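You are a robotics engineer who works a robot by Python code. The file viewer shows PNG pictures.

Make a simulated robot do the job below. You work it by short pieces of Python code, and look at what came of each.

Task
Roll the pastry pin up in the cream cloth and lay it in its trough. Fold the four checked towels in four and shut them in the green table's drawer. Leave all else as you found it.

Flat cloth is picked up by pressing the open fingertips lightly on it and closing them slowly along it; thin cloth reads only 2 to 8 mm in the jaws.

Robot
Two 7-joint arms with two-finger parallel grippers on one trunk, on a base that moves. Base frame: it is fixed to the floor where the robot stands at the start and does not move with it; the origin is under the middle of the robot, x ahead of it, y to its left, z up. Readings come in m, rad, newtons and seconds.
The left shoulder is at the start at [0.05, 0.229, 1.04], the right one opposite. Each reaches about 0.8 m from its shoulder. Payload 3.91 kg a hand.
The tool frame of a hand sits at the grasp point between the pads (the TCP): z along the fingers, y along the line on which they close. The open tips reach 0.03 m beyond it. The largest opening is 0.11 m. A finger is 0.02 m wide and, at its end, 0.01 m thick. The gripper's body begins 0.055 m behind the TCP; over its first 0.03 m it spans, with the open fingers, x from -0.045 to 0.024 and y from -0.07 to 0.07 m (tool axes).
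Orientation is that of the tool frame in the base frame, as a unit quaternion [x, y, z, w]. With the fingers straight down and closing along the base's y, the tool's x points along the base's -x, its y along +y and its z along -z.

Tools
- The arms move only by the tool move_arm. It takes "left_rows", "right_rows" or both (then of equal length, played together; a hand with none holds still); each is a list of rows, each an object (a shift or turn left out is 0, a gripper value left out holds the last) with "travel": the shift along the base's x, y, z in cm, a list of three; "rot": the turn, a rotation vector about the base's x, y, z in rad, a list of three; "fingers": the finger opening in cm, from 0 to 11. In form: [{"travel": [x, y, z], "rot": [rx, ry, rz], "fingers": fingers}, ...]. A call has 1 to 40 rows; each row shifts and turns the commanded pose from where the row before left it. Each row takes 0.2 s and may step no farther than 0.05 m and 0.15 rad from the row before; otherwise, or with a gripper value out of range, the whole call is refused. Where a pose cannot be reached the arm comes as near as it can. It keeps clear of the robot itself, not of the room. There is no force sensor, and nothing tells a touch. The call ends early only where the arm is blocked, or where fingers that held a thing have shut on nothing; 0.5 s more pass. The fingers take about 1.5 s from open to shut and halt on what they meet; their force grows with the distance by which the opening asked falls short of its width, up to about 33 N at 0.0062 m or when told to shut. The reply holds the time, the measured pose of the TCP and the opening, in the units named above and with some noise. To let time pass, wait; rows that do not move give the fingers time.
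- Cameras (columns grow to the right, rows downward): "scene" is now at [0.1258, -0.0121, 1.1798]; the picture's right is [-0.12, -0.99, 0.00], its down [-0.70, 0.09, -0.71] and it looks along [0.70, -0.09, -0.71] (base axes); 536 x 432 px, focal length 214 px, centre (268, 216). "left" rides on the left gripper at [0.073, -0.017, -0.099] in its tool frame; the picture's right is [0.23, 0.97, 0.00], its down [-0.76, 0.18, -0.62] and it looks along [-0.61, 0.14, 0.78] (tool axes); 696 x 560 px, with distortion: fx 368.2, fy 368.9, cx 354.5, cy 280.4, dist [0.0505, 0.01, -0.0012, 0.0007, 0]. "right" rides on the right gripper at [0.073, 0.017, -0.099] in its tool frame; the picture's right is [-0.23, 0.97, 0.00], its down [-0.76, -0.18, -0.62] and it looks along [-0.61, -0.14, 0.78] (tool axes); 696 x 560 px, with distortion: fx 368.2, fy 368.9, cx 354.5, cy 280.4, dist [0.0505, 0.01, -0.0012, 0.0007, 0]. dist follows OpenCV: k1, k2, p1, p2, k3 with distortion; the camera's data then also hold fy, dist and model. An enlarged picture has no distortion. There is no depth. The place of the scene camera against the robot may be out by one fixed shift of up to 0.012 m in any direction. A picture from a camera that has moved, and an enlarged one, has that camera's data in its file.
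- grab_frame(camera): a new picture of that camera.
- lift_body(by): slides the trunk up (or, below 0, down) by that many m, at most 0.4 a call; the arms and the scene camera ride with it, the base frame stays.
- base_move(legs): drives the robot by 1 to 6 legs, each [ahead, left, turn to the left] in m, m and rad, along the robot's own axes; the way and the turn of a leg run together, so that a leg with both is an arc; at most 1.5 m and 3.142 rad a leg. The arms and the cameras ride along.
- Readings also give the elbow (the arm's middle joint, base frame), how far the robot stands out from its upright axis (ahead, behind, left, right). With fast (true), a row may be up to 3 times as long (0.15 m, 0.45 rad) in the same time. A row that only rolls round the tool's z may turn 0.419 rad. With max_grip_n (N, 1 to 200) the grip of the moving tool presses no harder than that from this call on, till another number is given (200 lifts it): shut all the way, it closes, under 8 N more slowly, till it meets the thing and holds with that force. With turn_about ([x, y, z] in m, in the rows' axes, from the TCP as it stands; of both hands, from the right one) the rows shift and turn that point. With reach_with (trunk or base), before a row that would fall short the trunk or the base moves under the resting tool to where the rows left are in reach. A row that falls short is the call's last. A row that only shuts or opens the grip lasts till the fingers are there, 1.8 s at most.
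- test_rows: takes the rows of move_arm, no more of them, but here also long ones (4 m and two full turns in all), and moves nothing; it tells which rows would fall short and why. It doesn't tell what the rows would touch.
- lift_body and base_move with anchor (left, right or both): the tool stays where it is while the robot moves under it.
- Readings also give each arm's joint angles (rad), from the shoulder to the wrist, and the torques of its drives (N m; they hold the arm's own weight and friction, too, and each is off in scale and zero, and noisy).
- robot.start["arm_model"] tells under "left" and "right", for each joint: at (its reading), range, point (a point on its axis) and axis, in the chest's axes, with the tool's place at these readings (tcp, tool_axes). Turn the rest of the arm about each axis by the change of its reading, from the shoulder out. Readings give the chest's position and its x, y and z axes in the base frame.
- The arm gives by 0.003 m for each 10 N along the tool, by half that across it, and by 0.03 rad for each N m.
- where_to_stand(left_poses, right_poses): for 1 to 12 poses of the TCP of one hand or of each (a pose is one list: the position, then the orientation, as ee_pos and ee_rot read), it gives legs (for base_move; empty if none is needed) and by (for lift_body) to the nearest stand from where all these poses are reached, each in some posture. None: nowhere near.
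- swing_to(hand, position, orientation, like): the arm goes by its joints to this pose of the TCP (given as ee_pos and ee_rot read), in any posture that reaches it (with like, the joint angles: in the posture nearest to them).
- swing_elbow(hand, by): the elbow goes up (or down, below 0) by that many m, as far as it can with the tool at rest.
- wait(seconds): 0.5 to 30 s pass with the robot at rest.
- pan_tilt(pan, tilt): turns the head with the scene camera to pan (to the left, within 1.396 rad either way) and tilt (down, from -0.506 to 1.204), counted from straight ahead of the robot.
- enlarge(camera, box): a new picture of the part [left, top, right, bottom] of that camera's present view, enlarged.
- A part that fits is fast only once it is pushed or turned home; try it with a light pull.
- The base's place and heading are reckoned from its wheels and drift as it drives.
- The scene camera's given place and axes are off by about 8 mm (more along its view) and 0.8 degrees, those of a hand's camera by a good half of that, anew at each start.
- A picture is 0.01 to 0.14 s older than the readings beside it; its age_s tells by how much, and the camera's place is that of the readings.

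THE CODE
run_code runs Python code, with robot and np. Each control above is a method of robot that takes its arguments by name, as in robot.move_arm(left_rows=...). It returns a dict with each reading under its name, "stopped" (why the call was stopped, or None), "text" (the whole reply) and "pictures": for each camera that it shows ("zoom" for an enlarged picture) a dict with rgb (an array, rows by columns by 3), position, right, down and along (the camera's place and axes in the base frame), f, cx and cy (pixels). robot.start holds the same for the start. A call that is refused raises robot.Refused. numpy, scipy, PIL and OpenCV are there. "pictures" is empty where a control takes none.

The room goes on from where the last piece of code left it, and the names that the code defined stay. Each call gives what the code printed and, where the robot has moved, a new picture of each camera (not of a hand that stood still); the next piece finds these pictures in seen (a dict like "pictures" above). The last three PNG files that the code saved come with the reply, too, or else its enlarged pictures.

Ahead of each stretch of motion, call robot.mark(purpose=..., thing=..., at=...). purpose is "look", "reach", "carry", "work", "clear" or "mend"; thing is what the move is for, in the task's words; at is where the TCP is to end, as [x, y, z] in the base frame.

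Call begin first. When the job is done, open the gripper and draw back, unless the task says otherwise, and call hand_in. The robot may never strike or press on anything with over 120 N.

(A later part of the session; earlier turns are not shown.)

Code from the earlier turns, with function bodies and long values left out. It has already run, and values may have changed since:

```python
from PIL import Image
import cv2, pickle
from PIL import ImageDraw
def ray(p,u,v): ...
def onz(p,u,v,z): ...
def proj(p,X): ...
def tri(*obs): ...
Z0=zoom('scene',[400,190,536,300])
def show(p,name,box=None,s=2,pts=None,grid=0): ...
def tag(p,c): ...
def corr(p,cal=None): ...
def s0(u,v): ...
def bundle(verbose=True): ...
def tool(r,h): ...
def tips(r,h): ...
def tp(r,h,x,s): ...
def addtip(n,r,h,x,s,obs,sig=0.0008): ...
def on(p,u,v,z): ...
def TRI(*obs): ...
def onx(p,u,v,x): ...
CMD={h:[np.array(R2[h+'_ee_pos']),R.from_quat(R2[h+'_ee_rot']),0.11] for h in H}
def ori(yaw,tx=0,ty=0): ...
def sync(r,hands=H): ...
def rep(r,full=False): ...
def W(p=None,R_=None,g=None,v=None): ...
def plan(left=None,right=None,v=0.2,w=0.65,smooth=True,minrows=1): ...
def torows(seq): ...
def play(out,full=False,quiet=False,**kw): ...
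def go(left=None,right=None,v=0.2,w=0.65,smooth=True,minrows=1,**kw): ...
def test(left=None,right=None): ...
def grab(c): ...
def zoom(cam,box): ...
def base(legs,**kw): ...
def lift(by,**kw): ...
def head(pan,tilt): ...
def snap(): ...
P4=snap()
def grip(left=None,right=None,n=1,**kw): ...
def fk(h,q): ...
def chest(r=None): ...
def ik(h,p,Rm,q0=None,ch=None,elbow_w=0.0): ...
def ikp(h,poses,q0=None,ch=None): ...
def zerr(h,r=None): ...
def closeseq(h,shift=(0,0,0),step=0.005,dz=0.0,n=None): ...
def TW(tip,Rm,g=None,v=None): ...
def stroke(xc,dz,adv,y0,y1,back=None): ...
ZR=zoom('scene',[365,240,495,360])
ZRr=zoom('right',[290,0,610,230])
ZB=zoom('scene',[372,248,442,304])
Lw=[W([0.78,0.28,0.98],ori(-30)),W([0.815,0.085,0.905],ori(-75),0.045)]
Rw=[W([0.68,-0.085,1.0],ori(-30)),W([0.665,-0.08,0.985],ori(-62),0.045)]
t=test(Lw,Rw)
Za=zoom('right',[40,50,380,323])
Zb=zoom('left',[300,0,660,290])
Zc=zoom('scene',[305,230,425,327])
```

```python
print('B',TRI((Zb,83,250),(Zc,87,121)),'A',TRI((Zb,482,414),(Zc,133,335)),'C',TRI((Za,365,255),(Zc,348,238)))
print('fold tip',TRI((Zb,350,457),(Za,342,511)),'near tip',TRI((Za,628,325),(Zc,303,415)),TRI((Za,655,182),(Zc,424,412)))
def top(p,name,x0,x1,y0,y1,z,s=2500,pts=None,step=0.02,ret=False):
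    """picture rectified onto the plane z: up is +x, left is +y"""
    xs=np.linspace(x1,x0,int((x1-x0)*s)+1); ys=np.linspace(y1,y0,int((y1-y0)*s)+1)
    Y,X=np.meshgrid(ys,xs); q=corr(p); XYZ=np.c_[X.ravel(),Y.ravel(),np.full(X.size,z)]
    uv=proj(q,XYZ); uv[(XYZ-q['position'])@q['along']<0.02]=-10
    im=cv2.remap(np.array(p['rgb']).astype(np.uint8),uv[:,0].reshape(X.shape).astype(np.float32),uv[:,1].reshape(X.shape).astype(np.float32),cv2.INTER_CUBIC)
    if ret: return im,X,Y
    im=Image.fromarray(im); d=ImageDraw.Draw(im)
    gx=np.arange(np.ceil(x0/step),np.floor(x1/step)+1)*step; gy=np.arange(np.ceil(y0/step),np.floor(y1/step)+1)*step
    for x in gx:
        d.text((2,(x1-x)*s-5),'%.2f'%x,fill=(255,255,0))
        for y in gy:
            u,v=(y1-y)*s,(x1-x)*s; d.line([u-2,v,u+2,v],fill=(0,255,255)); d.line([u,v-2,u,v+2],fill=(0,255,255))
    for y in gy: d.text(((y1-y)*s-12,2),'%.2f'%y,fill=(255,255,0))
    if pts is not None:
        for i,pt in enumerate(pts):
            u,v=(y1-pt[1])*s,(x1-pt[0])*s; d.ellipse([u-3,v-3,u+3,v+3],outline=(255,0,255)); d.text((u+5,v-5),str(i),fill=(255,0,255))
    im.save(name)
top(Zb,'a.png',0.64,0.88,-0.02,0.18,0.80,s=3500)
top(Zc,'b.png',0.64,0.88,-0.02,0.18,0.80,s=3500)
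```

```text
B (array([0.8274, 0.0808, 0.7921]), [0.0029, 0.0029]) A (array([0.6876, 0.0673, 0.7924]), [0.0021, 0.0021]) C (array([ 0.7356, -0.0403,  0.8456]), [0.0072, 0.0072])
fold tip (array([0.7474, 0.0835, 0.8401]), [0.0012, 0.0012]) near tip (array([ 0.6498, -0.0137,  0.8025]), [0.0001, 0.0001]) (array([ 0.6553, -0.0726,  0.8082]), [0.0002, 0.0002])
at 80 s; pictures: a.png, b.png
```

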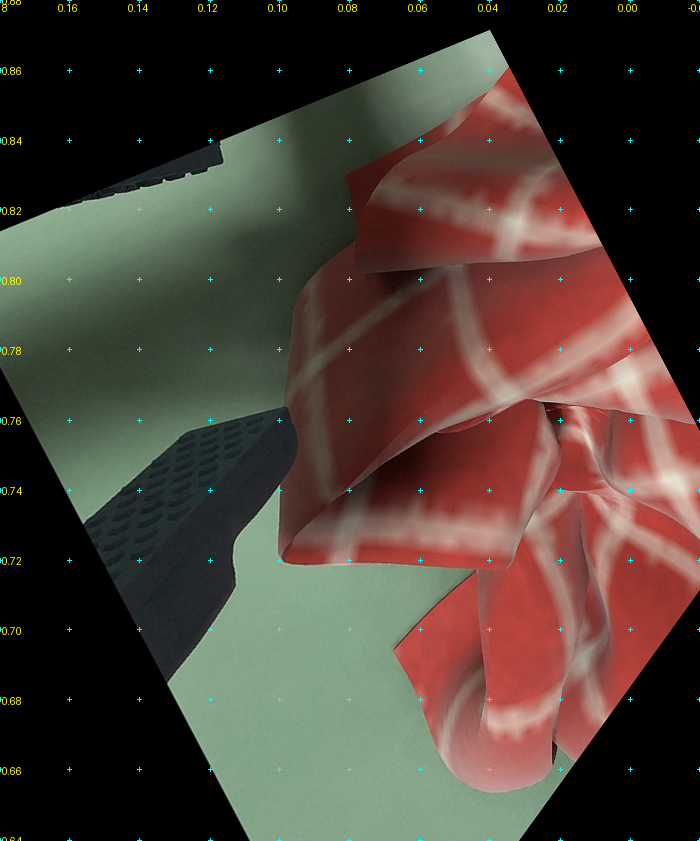

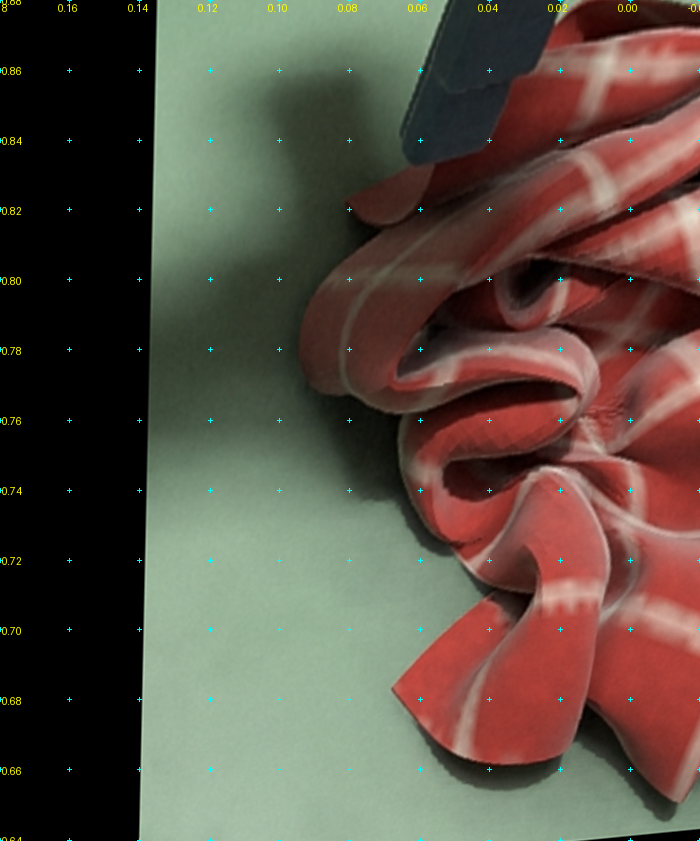

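```python
robot.mark(purpose='reach', thing='red checked towel, near corner', at=[0.690,0.055,0.825])
Lw=[W([0.72,0.065,0.90],ori(-90)),W([0.690,0.055,0.85],ori(-95),0.042,v=0.12)]
Rw=[W([0.70,-0.14,1.0],ori(-40)),W([0.73,-0.15,1.0],ori(-30))]
r=go(Lw,Rw)
def fingers_on(p,h,z,pos=None,Rm=None,g=None):
    pos=CMD[h][0] if pos is None else np.array(pos); Rm=Rm or CMD[h][1]; g=CMD[h][2] if g is None else g
    return np.array([np.r_[(pos+Rm.apply([x,s*y,0.03]))[:2],z] for s in(-1,1) for x in(-.01,.01) for y in (g/2,g/2+.01)])
Sl=tag(r['pictures']['left'],'left')
top(Sl,'a.png',0.63,0.76,0.0,0.12,0.795,s=5000,pts=fingers_on(Sl,'left',0.795),step=0.01)
```

```text
t 82.1 stopped=None base=[0.3382, 0.2099, -0.006] chest z 1.173
 left [0.69   0.0545 0.8498] err [ 0.  -0.5 -0.2] mm, 0.003 rad, grip 0.0416, q [1.27, -0.22, -1.7, 1.33, -1.84, 1.45, -0.08]
 right [ 0.7305 -0.1502  1.0003] err [ 0.5 -0.2  0.3] mm, 0.003 rad, grip 0.0456, q [1.29, 1.31, -1.19, 1.98, -1.59, 1.7, 1.18]
 ! left joints allow a turn about the tool's z of: [2.967, -3.491] | right joints allow a turn about the tool's z of: [1.745, -4.189]
Traceback (most recent call last):
  File "code38", line 9, in <module>
    Sl=tag(r['pictures']['left'],'left')
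           ~~~~~~~~~~~~~^^^^^^^^
KeyError: 'left'
at 82 s; pictures: scene, right, left
```

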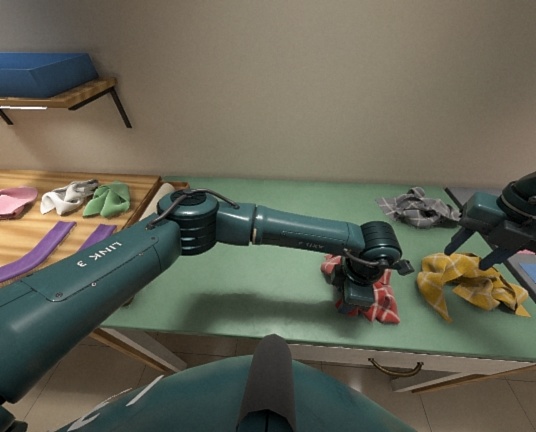

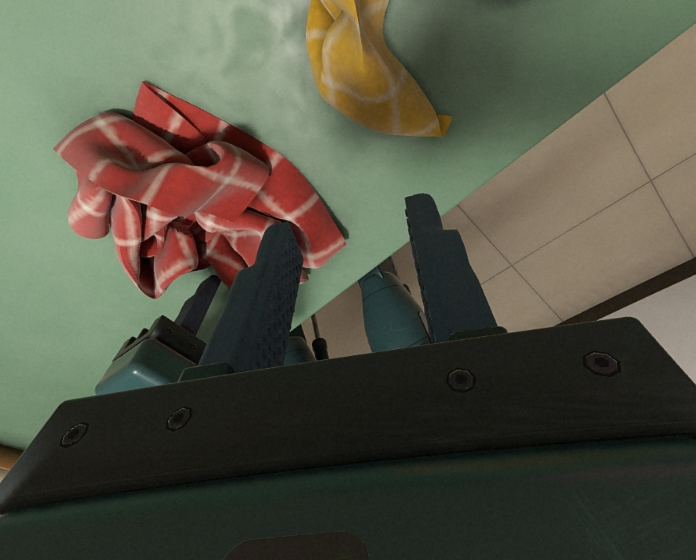

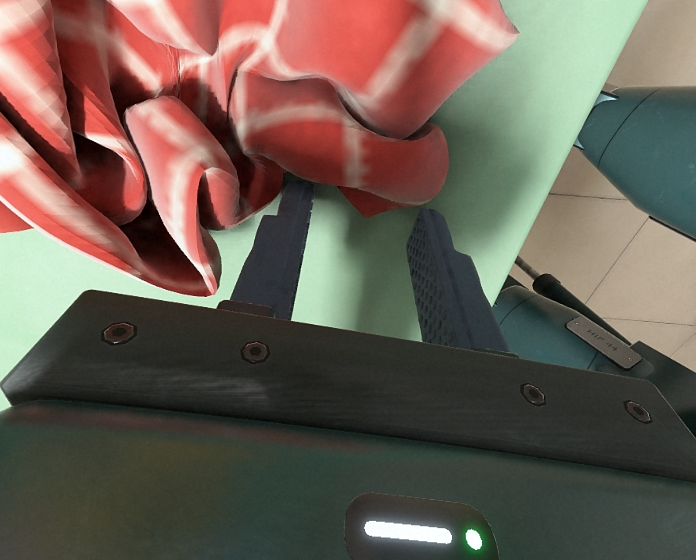

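```python
def fingers_on(h,z,pos=None,Rm=None,g=None):
    pos=CMD[h][0] if pos is None else np.array(pos); Rm=Rm or CMD[h][1]; g=CMD[h][2] if g is None else g
    return np.array([np.r_[(pos+Rm.apply([x,s*y,0.03]))[:2],z] for s in(-1,1) for x in(-.01,.01) for y in (g/2,g/2+.01)])
S=snap()
print(TRI((S['left'],365,217),(Zb,482,414)), TRI((S['left'],516,32),(Zb,696,330)), TRI((S['left'],212,295),(Zb,350,457)))
print(TRI((S['left'],445,150),(Zb,678,342)))
top(S['left'],'a.png',0.63,0.76,0.0,0.12,0.795,s=5000,pts=fingers_on('left',0.795),step=0.01)
```

```text
(array([0.6874, 0.0698, 0.7913]), [0.0004, 0.0004]) (array([0.6356, 0.0043, 0.7714]), [0.013, 0.013]) (array([0.7475, 0.0842, 0.8426]), [0.0006, 0.0006])
(array([0.6635, 0.0253, 0.806 ]), [0.0035, 0.0035])
at 82 s; pictures: a.png
```

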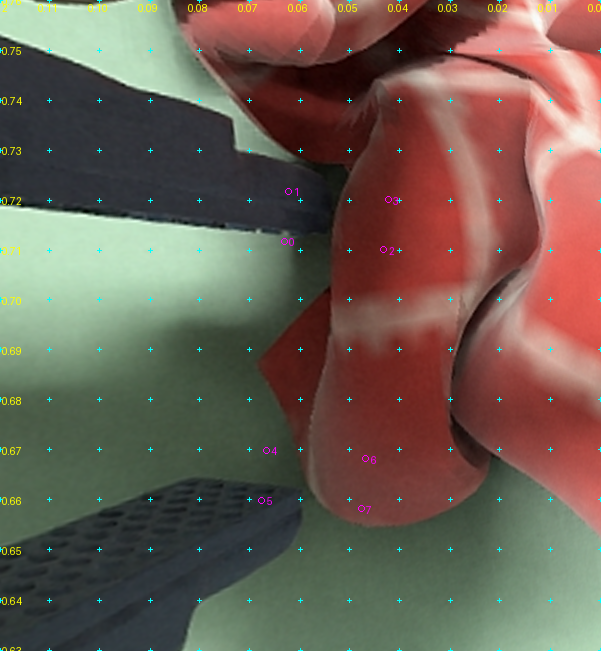

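```python
def touch(targets,z0,want=0.0014,v=0.06,maxit=4,step=0.0025):
    """lower the hands to z0 (dict or number), then trim until they press lightly; returns the trims left to apply"""
    wp={h:W([t[0],t[1],z0[h] if isinstance(z0,dict) else z0],t[2] if len(t)>2 else None) for h,t in targets.items()}
    r=go(**wp,v=v,quiet=True)
    for i in range(maxit):
        a={h:W(CMD[h][0]-[0,0,step]) for h in targets if zerr(h)<0.0006}
        if not a: break
        r=go(**a,v=0.03,quiet=True)
    print('touch',{h:(round(r[h+'_ee_pos'][2],4),round(zerr(h),4)) for h in targets},'steps',i)
    return {h:(zerr(h)-want if abs(zerr(h)-want)>0.0007 else 0) for h in targets}
dz=touch({'left':(0.687,0.056)},0.824)
r=play({'left':closeseq('left',dz=dz['left'])})
```

```text
touch {'left': (0.8287, np.float64(0.0047))} steps 0
t 87.2 stopped=None base=[0.3382, 0.2099, -0.006] chest z 1.173
 left [0.6872 0.0556 0.8289] err [ 0.2 -0.4  1.6] mm, 0.001 rad, grip 0.0000, q [1.24, -0.22, -1.73, 1.31, -1.87, 1.41, -0.08]
 right [ 0.73   -0.1497  1.0001] err [0.  0.3 0.1] mm, 0.004 rad, grip 0.0456, q [1.29, 1.31, -1.19, 1.98, -1.6, 1.7, 1.18]
 ! left joints allow a turn about the tool's z of: [2.967, -3.491]
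at 87 s; pictures: scene, left
```

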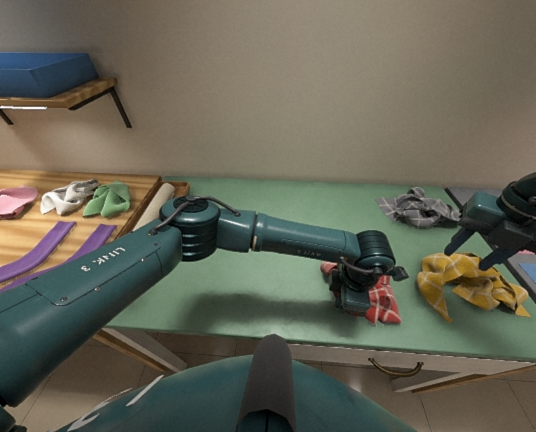

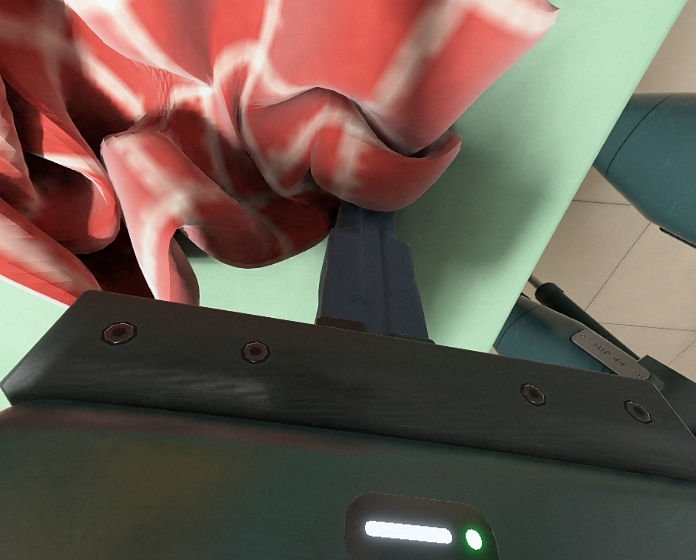

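```python
Zr=zoom('right',[130,200,330,360])
robot.mark(purpose='mend', thing='red checked towel, near corner', at=[0.687,0.066,0.85])
r=go(left=W([0.687,0.068,0.852]),v=0.08)
Zl=zoom('left',[220,60,500,285])
```

```text
t 88.1 stopped=None base=[0.3382, 0.2099, -0.006] chest z 1.173
 left [0.6868 0.0676 0.8516] err [-0.2 -0.4 -0.4] mm, 0.002 rad, grip 0.0000, q [1.28, -0.17, -1.7, 1.4, -1.84, 1.45, -0.05]
 right [ 0.7302 -0.15    1.    ] err [0.2 0.  0. ] mm, 0.004 rad, grip 0.0456, q [1.29, 1.31, -1.19, 1.98, -1.59, 1.7, 1.18]
 ! left joints allow a turn about the tool's z of: [2.967, -3.491]
at 88 s; pictures: scene, left, 096_zoom.png, 098_zoom.png
```

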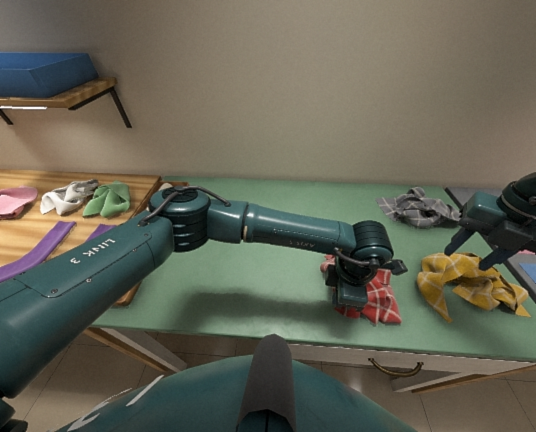

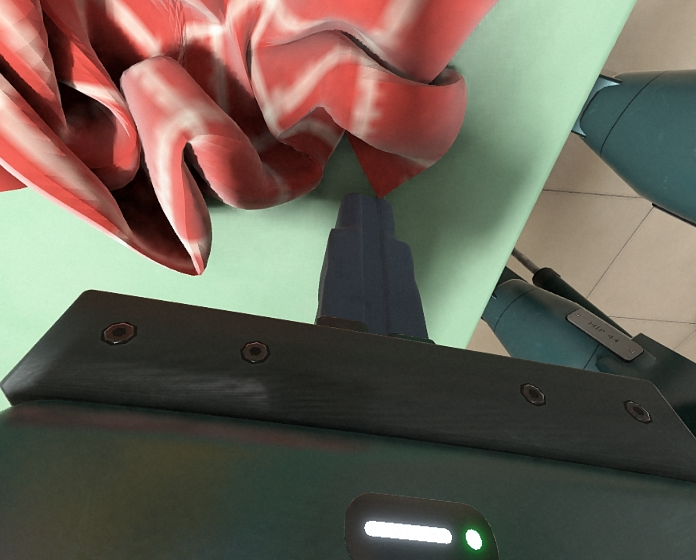

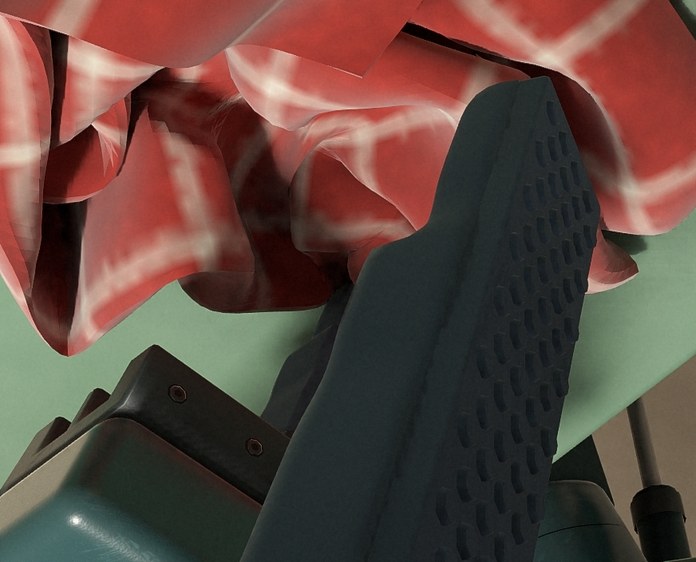

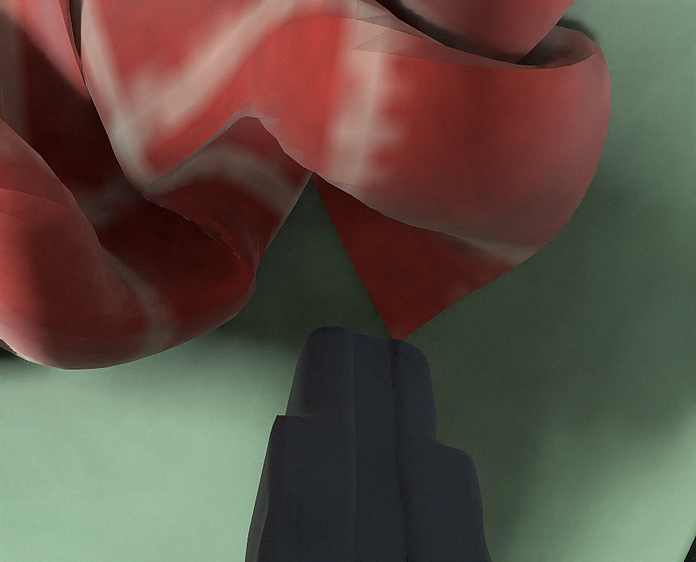

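```python
print([on(Zl,400,340,z).round(4) for z in (0.792,0.798)],[on(Zl,u,v,0.796).round(4) for u,v in [(315,175),(520,262)]])
tipA=on(Zl,400,340,0.796)
c=tipA[:2]+[0.002,-0.012]
r=go(left=[W([c[0],c[1]+0.008,0.85],ori(-30)),W([c[0],c[1],0.836],ori(0),v=0.06)],w=0.7,quiet=True)
dz=touch({'left':c},0.827)
r=go(left=[W(CMD['left'][0]+[0,0,dz['left']]),W(CMD['left'][0]+[0.0,0.085,dz['left']],v=0.06),W(CMD['left'][0]+[0.0,0.082,0.016],g=0.014,v=0.06),W(CMD['left'][0]+[0.0,0.07,0.018],g=0.04)],v=0.1)
Zl=zoom('left',[220,60,560,334])
```

```text
[array([0.6782, 0.0729, 0.792 ]), array([0.6791, 0.07  , 0.798 ])] [array([0.6983, 0.0432, 0.796 ]), array([0.6604, 0.0532, 0.796 ])]
touch {'left': (0.829, np.float64(0.002))} steps 0
t 94.8 stopped=None base=[0.3382, 0.2099, -0.006] chest z 1.173
 left [0.6803 0.1296 0.8452] err [-0.5  0.6  0.2] mm, 0.002 rad, grip 0.0405, q [1.14, 0.04, -1.59, 1.64, -2.0, 1.57, 1.61]
 right [ 0.7301 -0.1499  0.9999] err [ 0.1  0.1 -0.1] mm, 0.004 rad, grip 0.0456, q [1.29, 1.31, -1.19, 1.98, -1.6, 1.7, 1.18]
 ! left joints allow a turn about the tool's z of: [4.712, -1.745]
at 95 s; pictures: scene, left, 103_zoom.png
```

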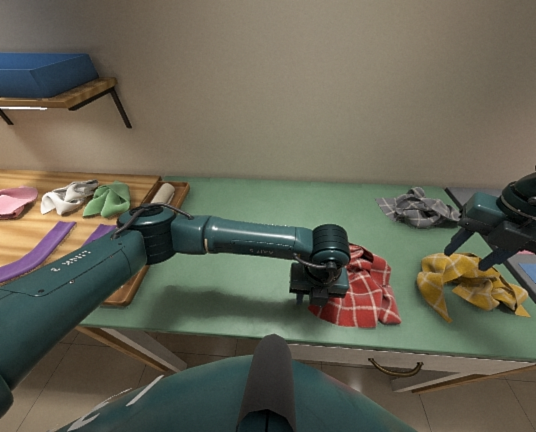

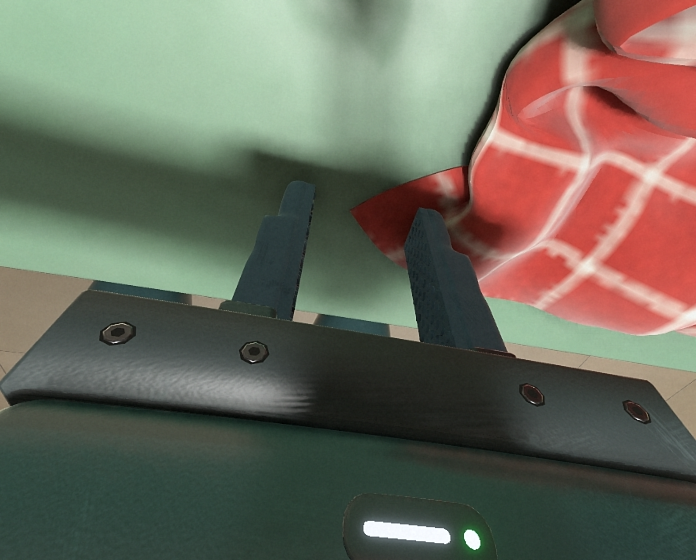

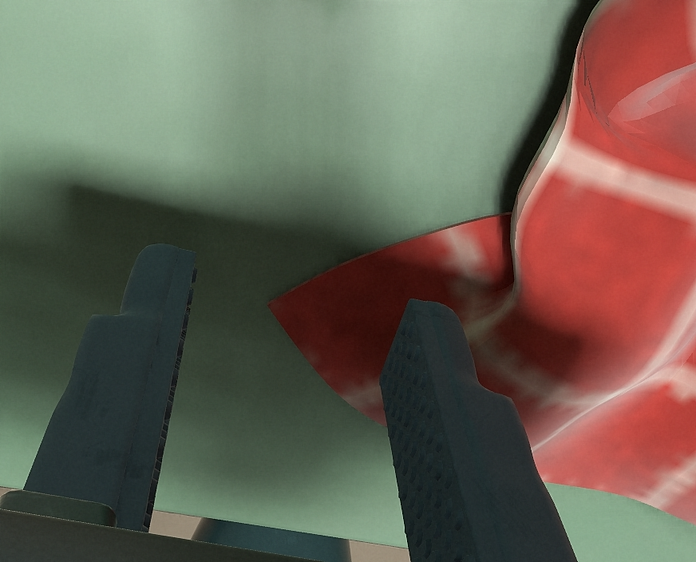

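```python
tipA=on(Zl,268,302,0.797); print(tipA,[on(Zl,u,v,0.797).round(4) for u,v in [(505,213),(380,425),(500,310)]])
c=tipA[:2]+[-0.002,-0.029]
robot.mark(purpose='reach', thing='red checked towel, near corner', at=[c[0],c[1],0.828])
r=go(left=W([c[0],c[1],0.84]),v=0.1,quiet=True)
dz=touch({'left':c},0.827)
Sl=grab('left')
r=play({'left':closeseq('left',dz=dz['left'])})
show(Sl,'a.png')
```

```text
[0.67379353 0.13502234 0.797     ] [array([0.7044, 0.0922, 0.797 ]), array([0.6468, 0.1005, 0.797 ]), array([0.6834, 0.0843, 0.797 ])]
touch {'left': (0.8294, np.float64(0.0024))} steps 0
t 99.6 stopped=None base=[0.3382, 0.2099, -0.006] chest z 1.173
 left [0.6713 0.1058 0.8293] err [-0.5 -0.2  1.3] mm, 0.004 rad, grip 0.0000, q [1.12, -0.04, -1.61, 1.56, -2.03, 1.54, 1.62]
 right [ 0.73   -0.15    0.9999] err [ 0.   0.  -0.1] mm, 0.004 rad, grip 0.0456, q [1.29, 1.31, -1.19, 1.98, -1.6, 1.7, 1.18]
 ! left joints allow a turn about the tool's z of: [4.712, -1.745]
at 100 s; pictures: scene, left, a.png
```

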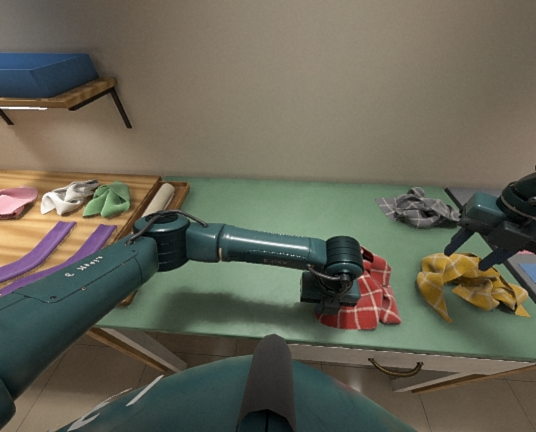

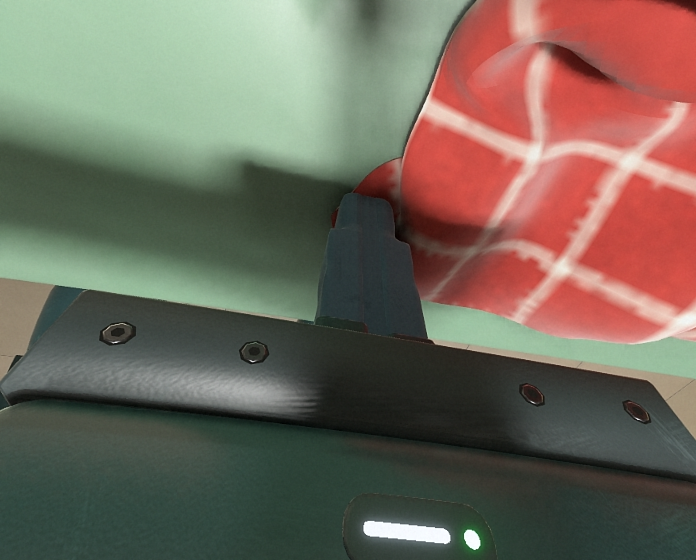

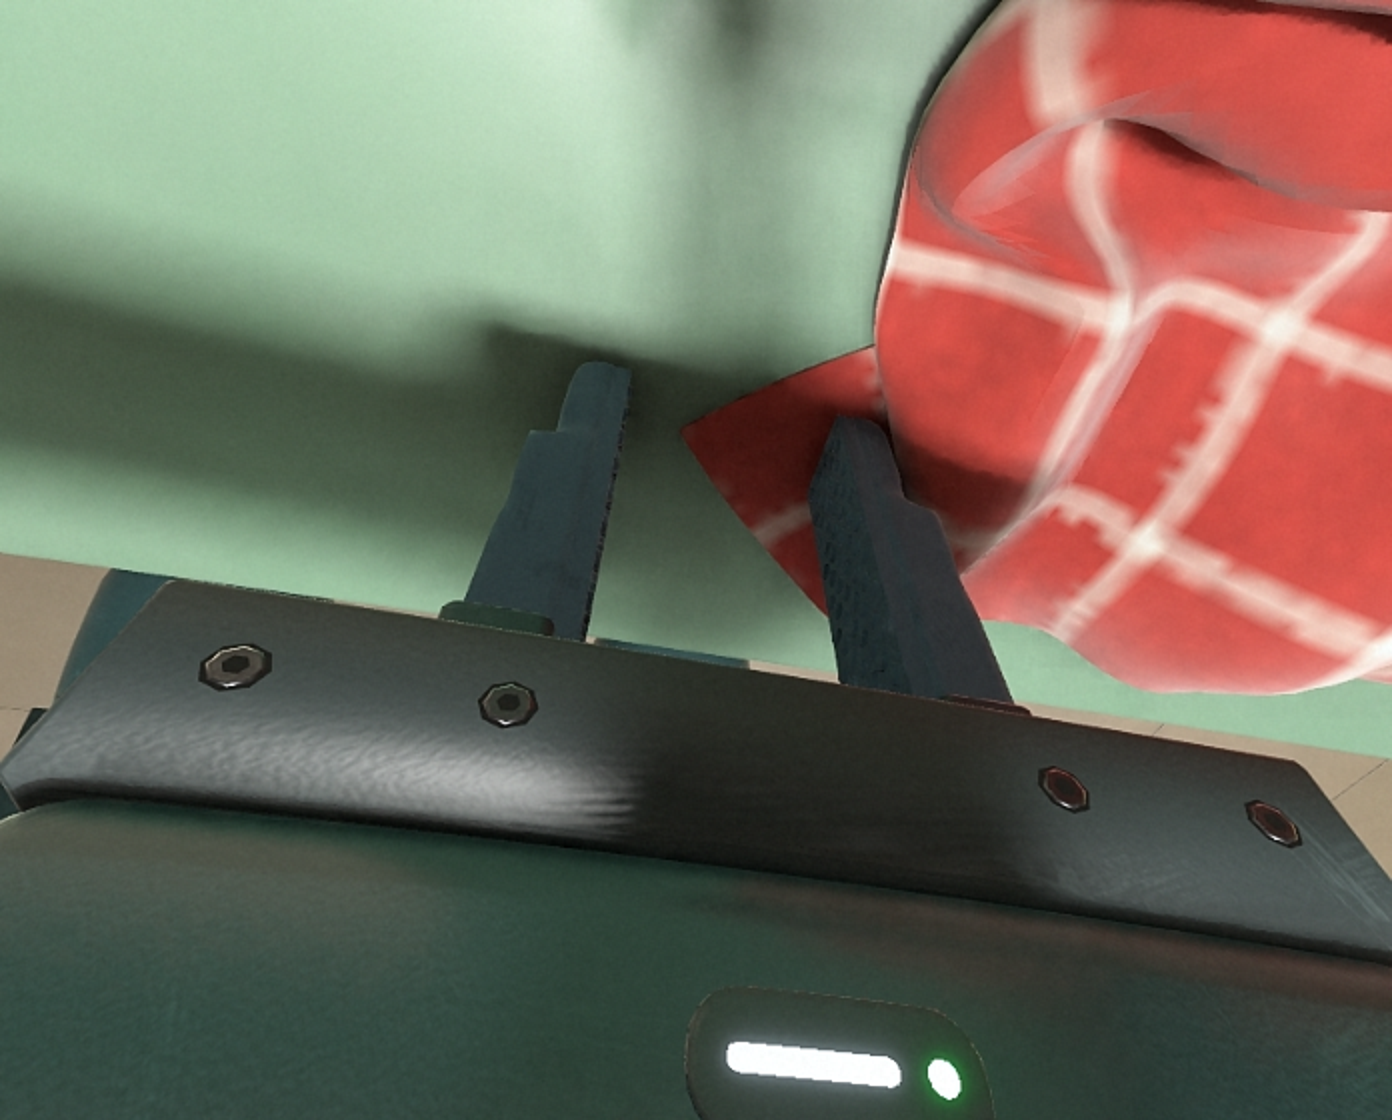

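```python
robot.mark(purpose='mend', thing='red checked towel, near corner', at=[0.68,0.2,0.84])
p=CMD['left'][0].copy()
r=go(left=[W(p+[0.008,0.115,-0.0005],v=0.08),W(p+[0.008,0.113,0.014],g=0.014,v=0.06),W(p+[0.008,0.095,0.016],g=0.04)],v=0.1)
Zl=zoom('left',[220,60,560,334])
```

```text
t 102.7 stopped=None base=[0.3382, 0.2099, -0.006] chest z 1.173
 left [0.6799 0.2006 0.8444] err [ 0.1 -0.4  0.4] mm, 0.004 rad, grip 0.0405, q [1.15, 0.27, -1.59, 1.84, -2.0, 1.55, 1.59]
 right [ 0.7301 -0.1499  0.9999] err [ 0.1  0.1 -0.1] mm, 0.004 rad, grip 0.0456, q [1.29, 1.31, -1.19, 1.98, -1.6, 1.7, 1.18]
 ! left joints allow a turn about the tool's z of: [4.712, -1.745]
at 103 s; pictures: scene, left, 111_zoom.png
```

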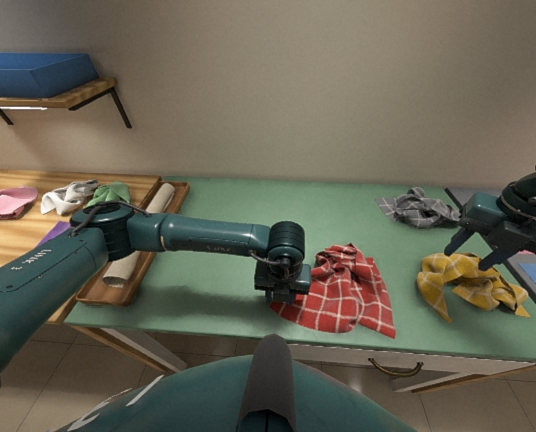

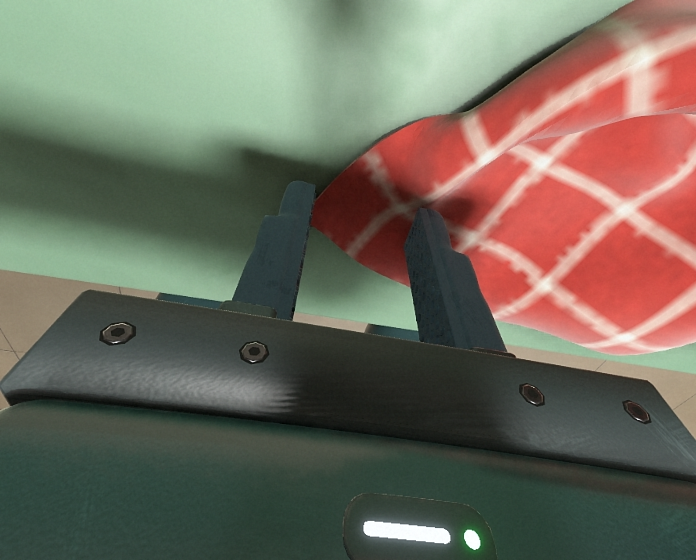

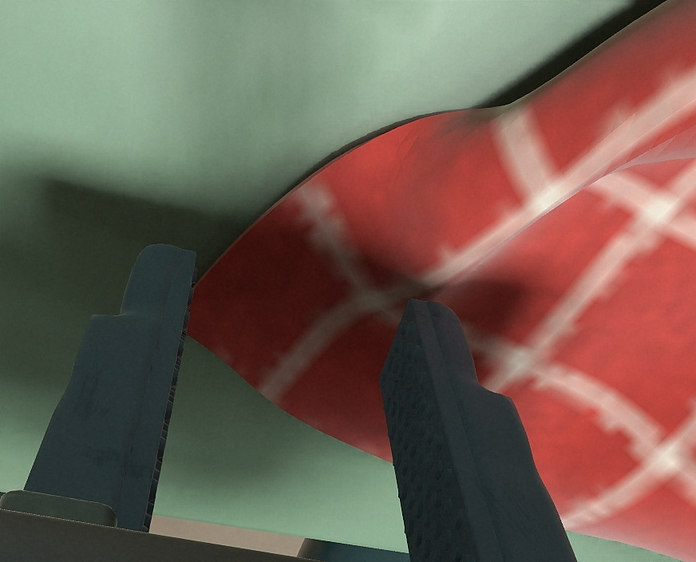

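```python
tipA=on(Zl,165,320,0.797); print(tipA)
c=tipA[:2]+[-0.001,-0.034]
robot.mark(purpose='reach', thing='red checked towel, near corner', at=[c[0],c[1],0.828])
r=go(left=[W([c[0],c[1],0.842]),W([c[0],c[1],0.8272],v=0.05)],v=0.08)
Zl=zoom('left',[220,110,500,335])
```

```text
[0.66368548 0.22789162 0.797     ]
t 103.9 stopped=None base=[0.3382, 0.2099, -0.006] chest z 1.173
 left [0.6627 0.1939 0.8292] err [0. 0. 2.] mm, 0.004 rad, grip 0.0402, q [1.11, 0.25, -1.62, 1.86, -2.04, 1.54, 1.63]
 right [ 0.7299 -0.1499  1.0001] err [-0.1  0.1  0.1] mm, 0.004 rad, grip 0.0456, q [1.29, 1.31, -1.19, 1.98, -1.6, 1.7, 1.18]
 ! left joints allow a turn about the tool's z of: [4.712, -1.745]
at 104 s; pictures: scene, left, 114_zoom.png
```

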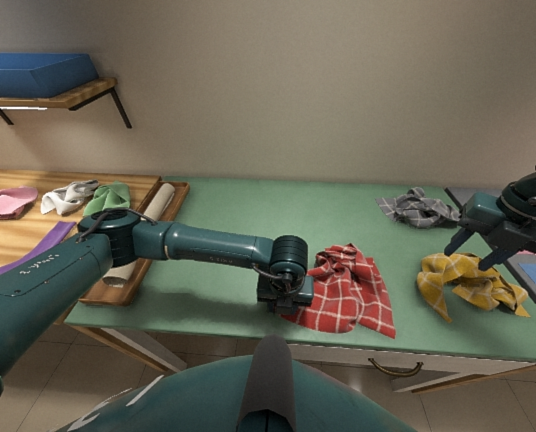

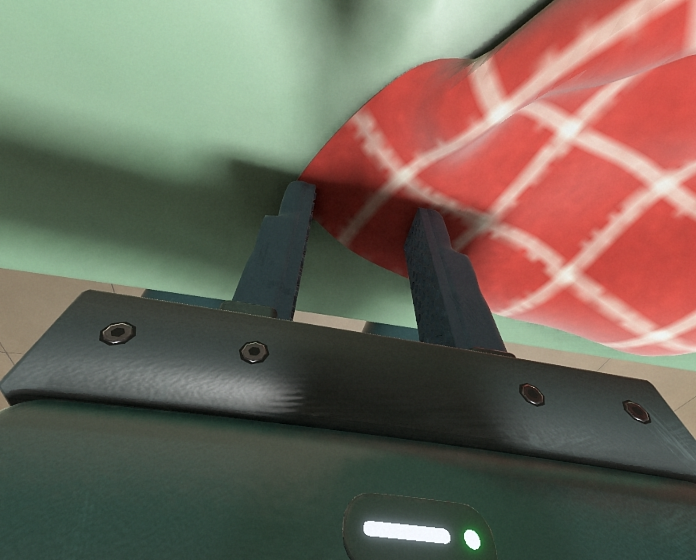

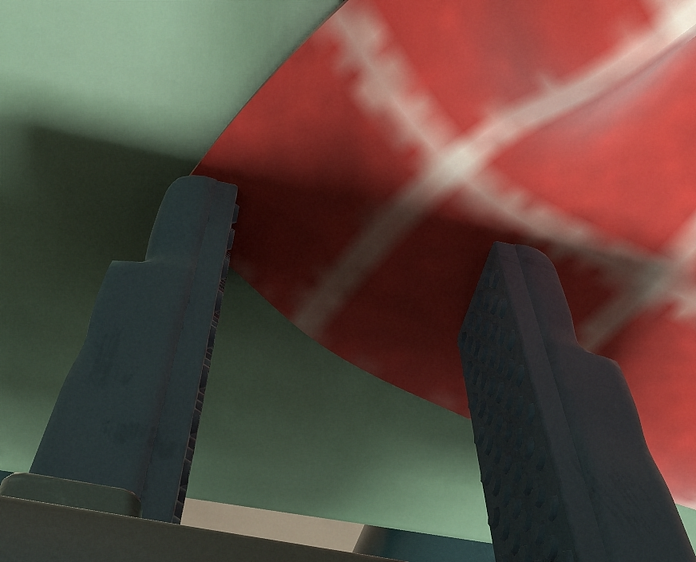

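```python
r=play({'left':closeseq('left')})
if r['left_grip_width']>0.0008:
    robot.mark(purpose='work', thing='red checked towel: draw out its edge', at=[0.70,0.37,0.90])
    r=go(left=[W([0.665,0.215,0.86],v=0.1),W([0.71,0.37,0.90])],v=0.15)
    Z=zoom('scene',[180,220,420,360])
```

```text
t 107.3 stopped=None base=[0.3382, 0.2099, -0.006] chest z 1.173
 left [0.6621 0.1933 0.8294] err [-0.6 -0.6  2.2] mm, 0.007 rad, grip 0.0027, q [1.11, 0.25, -1.62, 1.86, -2.04, 1.54, 1.63]
 right [ 0.7299 -0.15    1.    ] err [-0.1  0.   0. ] mm, 0.004 rad, grip 0.0456, q [1.29, 1.31, -1.19, 1.98, -1.6, 1.7, 1.18]
 ! left joints allow a turn about the tool's z of: [4.712, -1.745]
t 109.8 stopped=None base=[0.3382, 0.2099, -0.006] chest z 1.173
 left [0.7095 0.37   0.9002] err [-0.5  0.   0.2] mm, 0.004 rad, grip 0.0027, q [1.23, 0.82, -1.47, 2.1, -1.85, 1.56, 1.27]
 right [ 0.7301 -0.1501  0.9999] err [ 0.1 -0.1 -0.1] mm, 0.004 rad, grip 0.0456, q [1.29, 1.31, -1.19, 1.98, -1.6, 1.7, 1.18]
 ! left joints allow a turn about the tool's z of: [4.189, -1.745]
at 110 s; pictures: scene, left, 118_zoom.png
```

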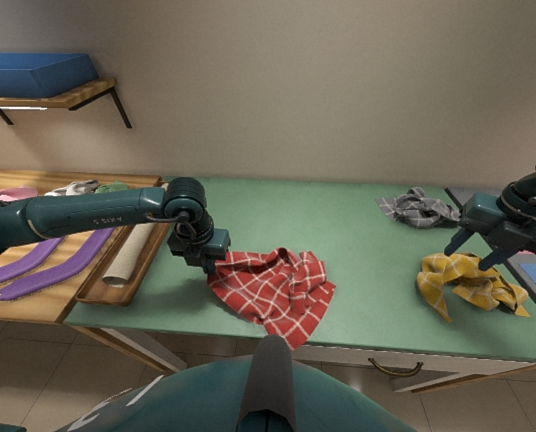

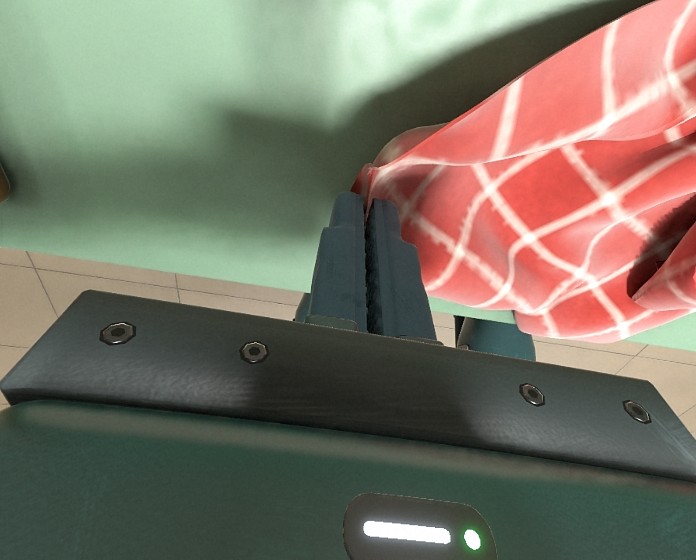

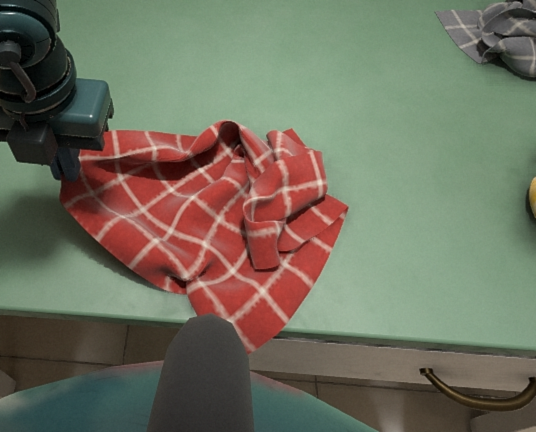

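```python
print(on(Z,248,352,0.797),on(Z,348,207,0.80))
robot.mark(purpose='reach', thing='red checked towel, second corner', at=[0.68,0.18,0.83])
r=go(left=[W([0.78,0.40,0.89]),W([0.83,0.42,0.88])],right=[W([0.71,-0.06,0.98],ori(-35)),W([0.69,0.03,0.96],ori(-40),0.04)],v=0.15)
Z=zoom('scene',[170,210,410,360])
```

```text
[0.57804817 0.16992437 0.797     ] [0.7344555  0.05814734 0.8       ]
t 112.0 stopped=None base=[0.3382, 0.2099, -0.006] chest z 1.173
 left [0.8302 0.4194 0.8802] err [ 0.2 -0.6  0.2] mm, 0.004 rad, grip 0.0027, q [1.25, 0.74, -1.44, 1.6, -1.81, 1.49, 0.86]
 right [0.6896 0.03   0.96  ] err [-0.4  0.   0. ] mm, 0.006 rad, grip 0.0394, q [1.29, 0.9, -1.34, 2.22, -1.71, 1.69, 1.99]
 ! left joints allow a turn about the tool's z of: [3.84, -2.094] | right joints allow a turn about the tool's z of: [1.047, -4.887]
at 112 s; pictures: scene, right, left, 121_zoom.png
```

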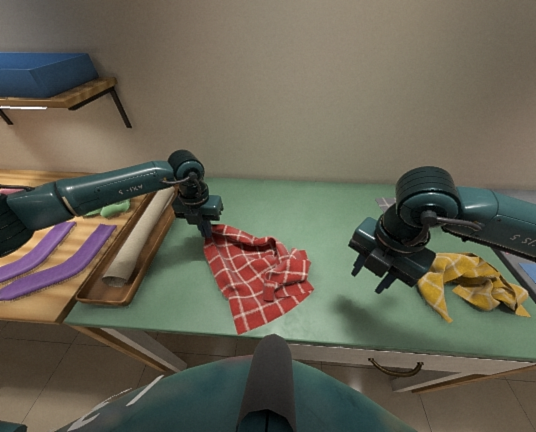

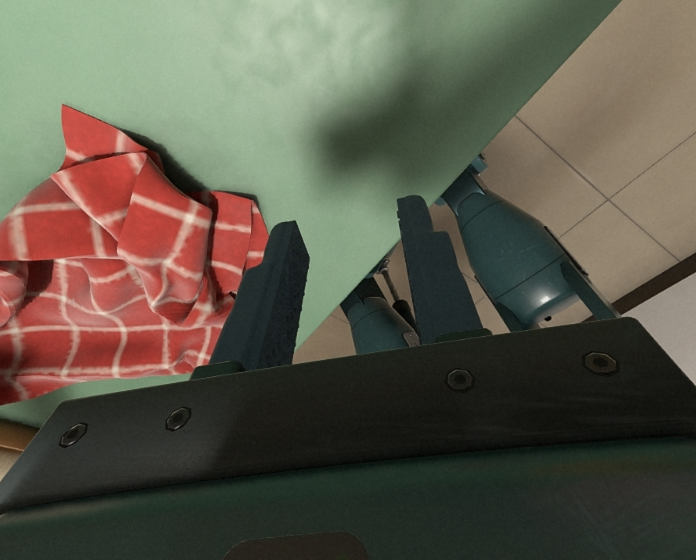

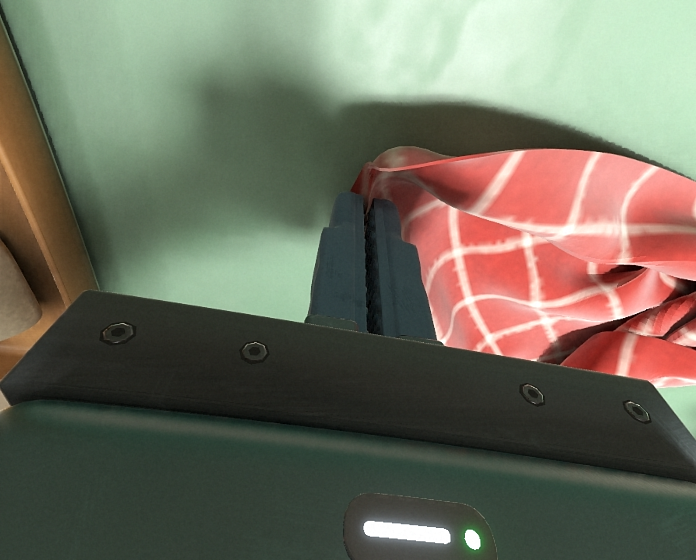

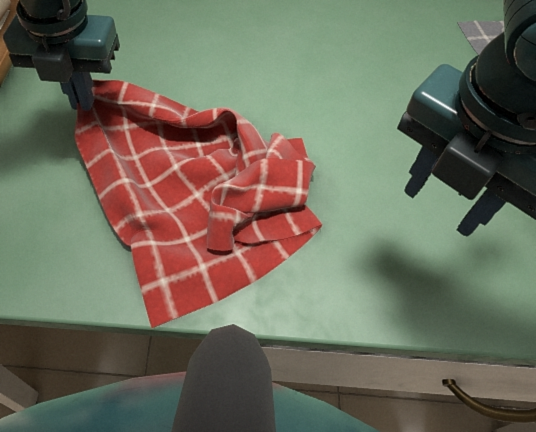

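```python
print([on(Z,u,v,0.797).round(3) for u,v in [(152,328),(133,250),(230,295),(168,290),(157,258),(203,268)]])
Lw=[W([0.86,0.425,0.875]),W([0.895,0.425,0.87])]
Rw=[W([0.69,0.15,0.93],ori(15)),W([0.675,0.275,0.875],ori(70),0.04)]
t=test(Lw,Rw)
r=go(Lw,Rw,v=0.15,w=0.7)
Zr=zoom('right',[200,60,540,334])
```

```text
[array([0.597, 0.288, 0.797]), array([0.672, 0.324, 0.797]), array([0.635, 0.213, 0.797]), array([0.634, 0.278, 0.797]), array([0.666, 0.296, 0.797]), array([0.66 , 0.244, 0.797])]
every row is in reach
t 115.7 stopped=None base=[0.3382, 0.2099, -0.006] chest z 1.173
 left [0.8951 0.4244 0.8709] err [ 0.1 -0.6  0.9] mm, 0.006 rad, grip 0.0027, q [1.27, 0.59, -1.43, 1.25, -1.8, 1.47, 0.67]
 right [0.6757 0.275  0.8744] err [ 0.7  0.  -0.6] mm, 0.004 rad, grip 0.0394, q [1.28, 0.08, -1.63, 1.73, -1.87, 1.54, 0.44]
 ! left joints allow a turn about the tool's z of: [3.665, -2.269] | right joints allow a turn about the tool's z of: [2.793, -3.491]
at 116 s; pictures: scene, right, left, 125_zoom.png
```

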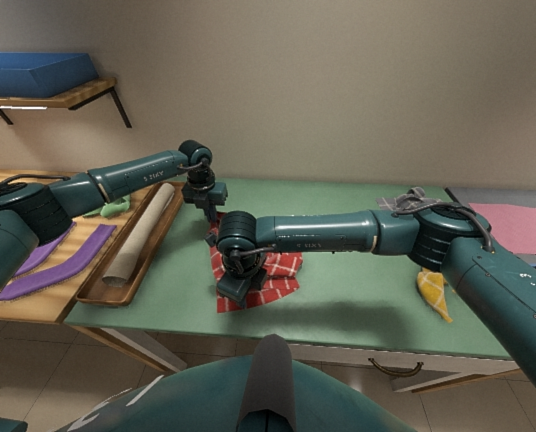

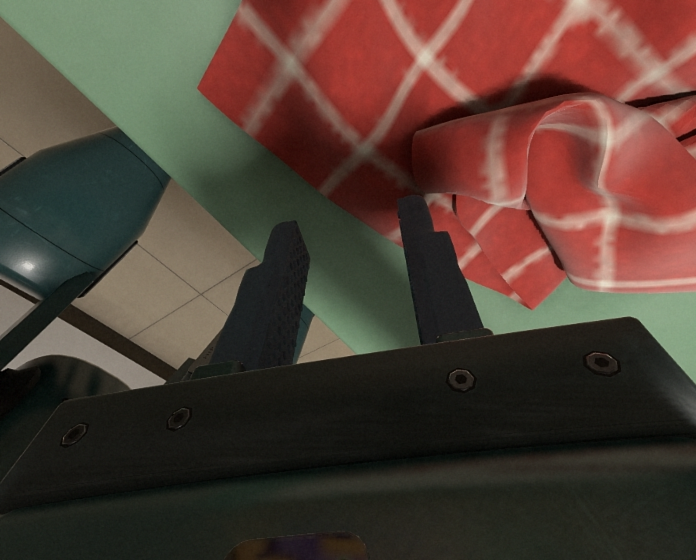

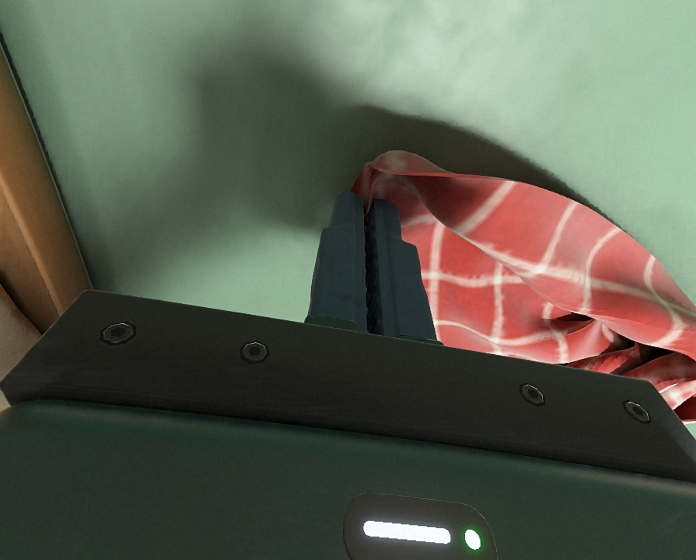

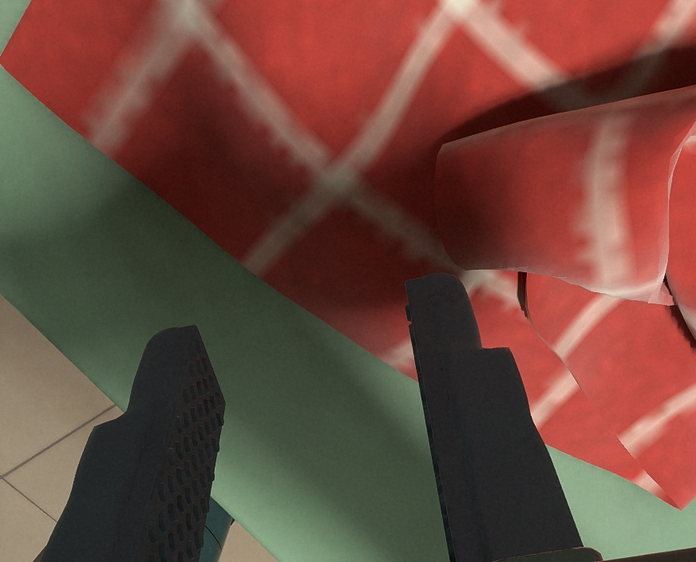

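```python
S=snap()
def corner(p,tip,e1,e2,z=0.798):
    t=on(p,*tip,z); a=on(p,*e1,z)-t; b=on(p,*e2,z)-t
    d=a/np.linalg.norm(a)+b/np.linalg.norm(b); d/=np.linalg.norm(d)
    print('tip',t.round(4),'diag %.0f'%np.degrees(np.arctan2(d[1],d[0])),'angle %.0f'%np.degrees(np.arccos(a@b/np.linalg.norm(a)/np.linalg.norm(b))))
    return t,d
t,d=corner(S['right'],(197,88),(242,0),(322,193))
c=t+0.034*d; yaw=np.degrees(np.arctan2(d[1],d[0]))+90
r=go(right=[W([c[0],c[1],0.845],ori(yaw)),W([c[0],c[1],0.829],v=0.05)],v=0.1)
Zr=zoom('right',[220,110,500,335])
```

```text
tip [0.6444 0.3451 0.798 ] diag -30 angle 92
t 117.4 stopped=None base=[0.3382, 0.2099, -0.006] chest z 1.173
 left [0.8948 0.4245 0.871 ] err [-0.2 -0.5  1. ] mm, 0.006 rad, grip 0.0027, q [1.27, 0.59, -1.43, 1.25, -1.8, 1.47, 0.67]
 right [0.6743 0.3286 0.8318] err [0.5 0.5 2.8] mm, 0.002 rad, grip 0.0394, q [1.19, -0.1, -1.68, 1.49, -1.94, 1.48, 0.58]
 ! right joints allow a turn about the tool's z of: [2.793, -3.491]
at 117 s; pictures: scene, right, 128_zoom.png
```

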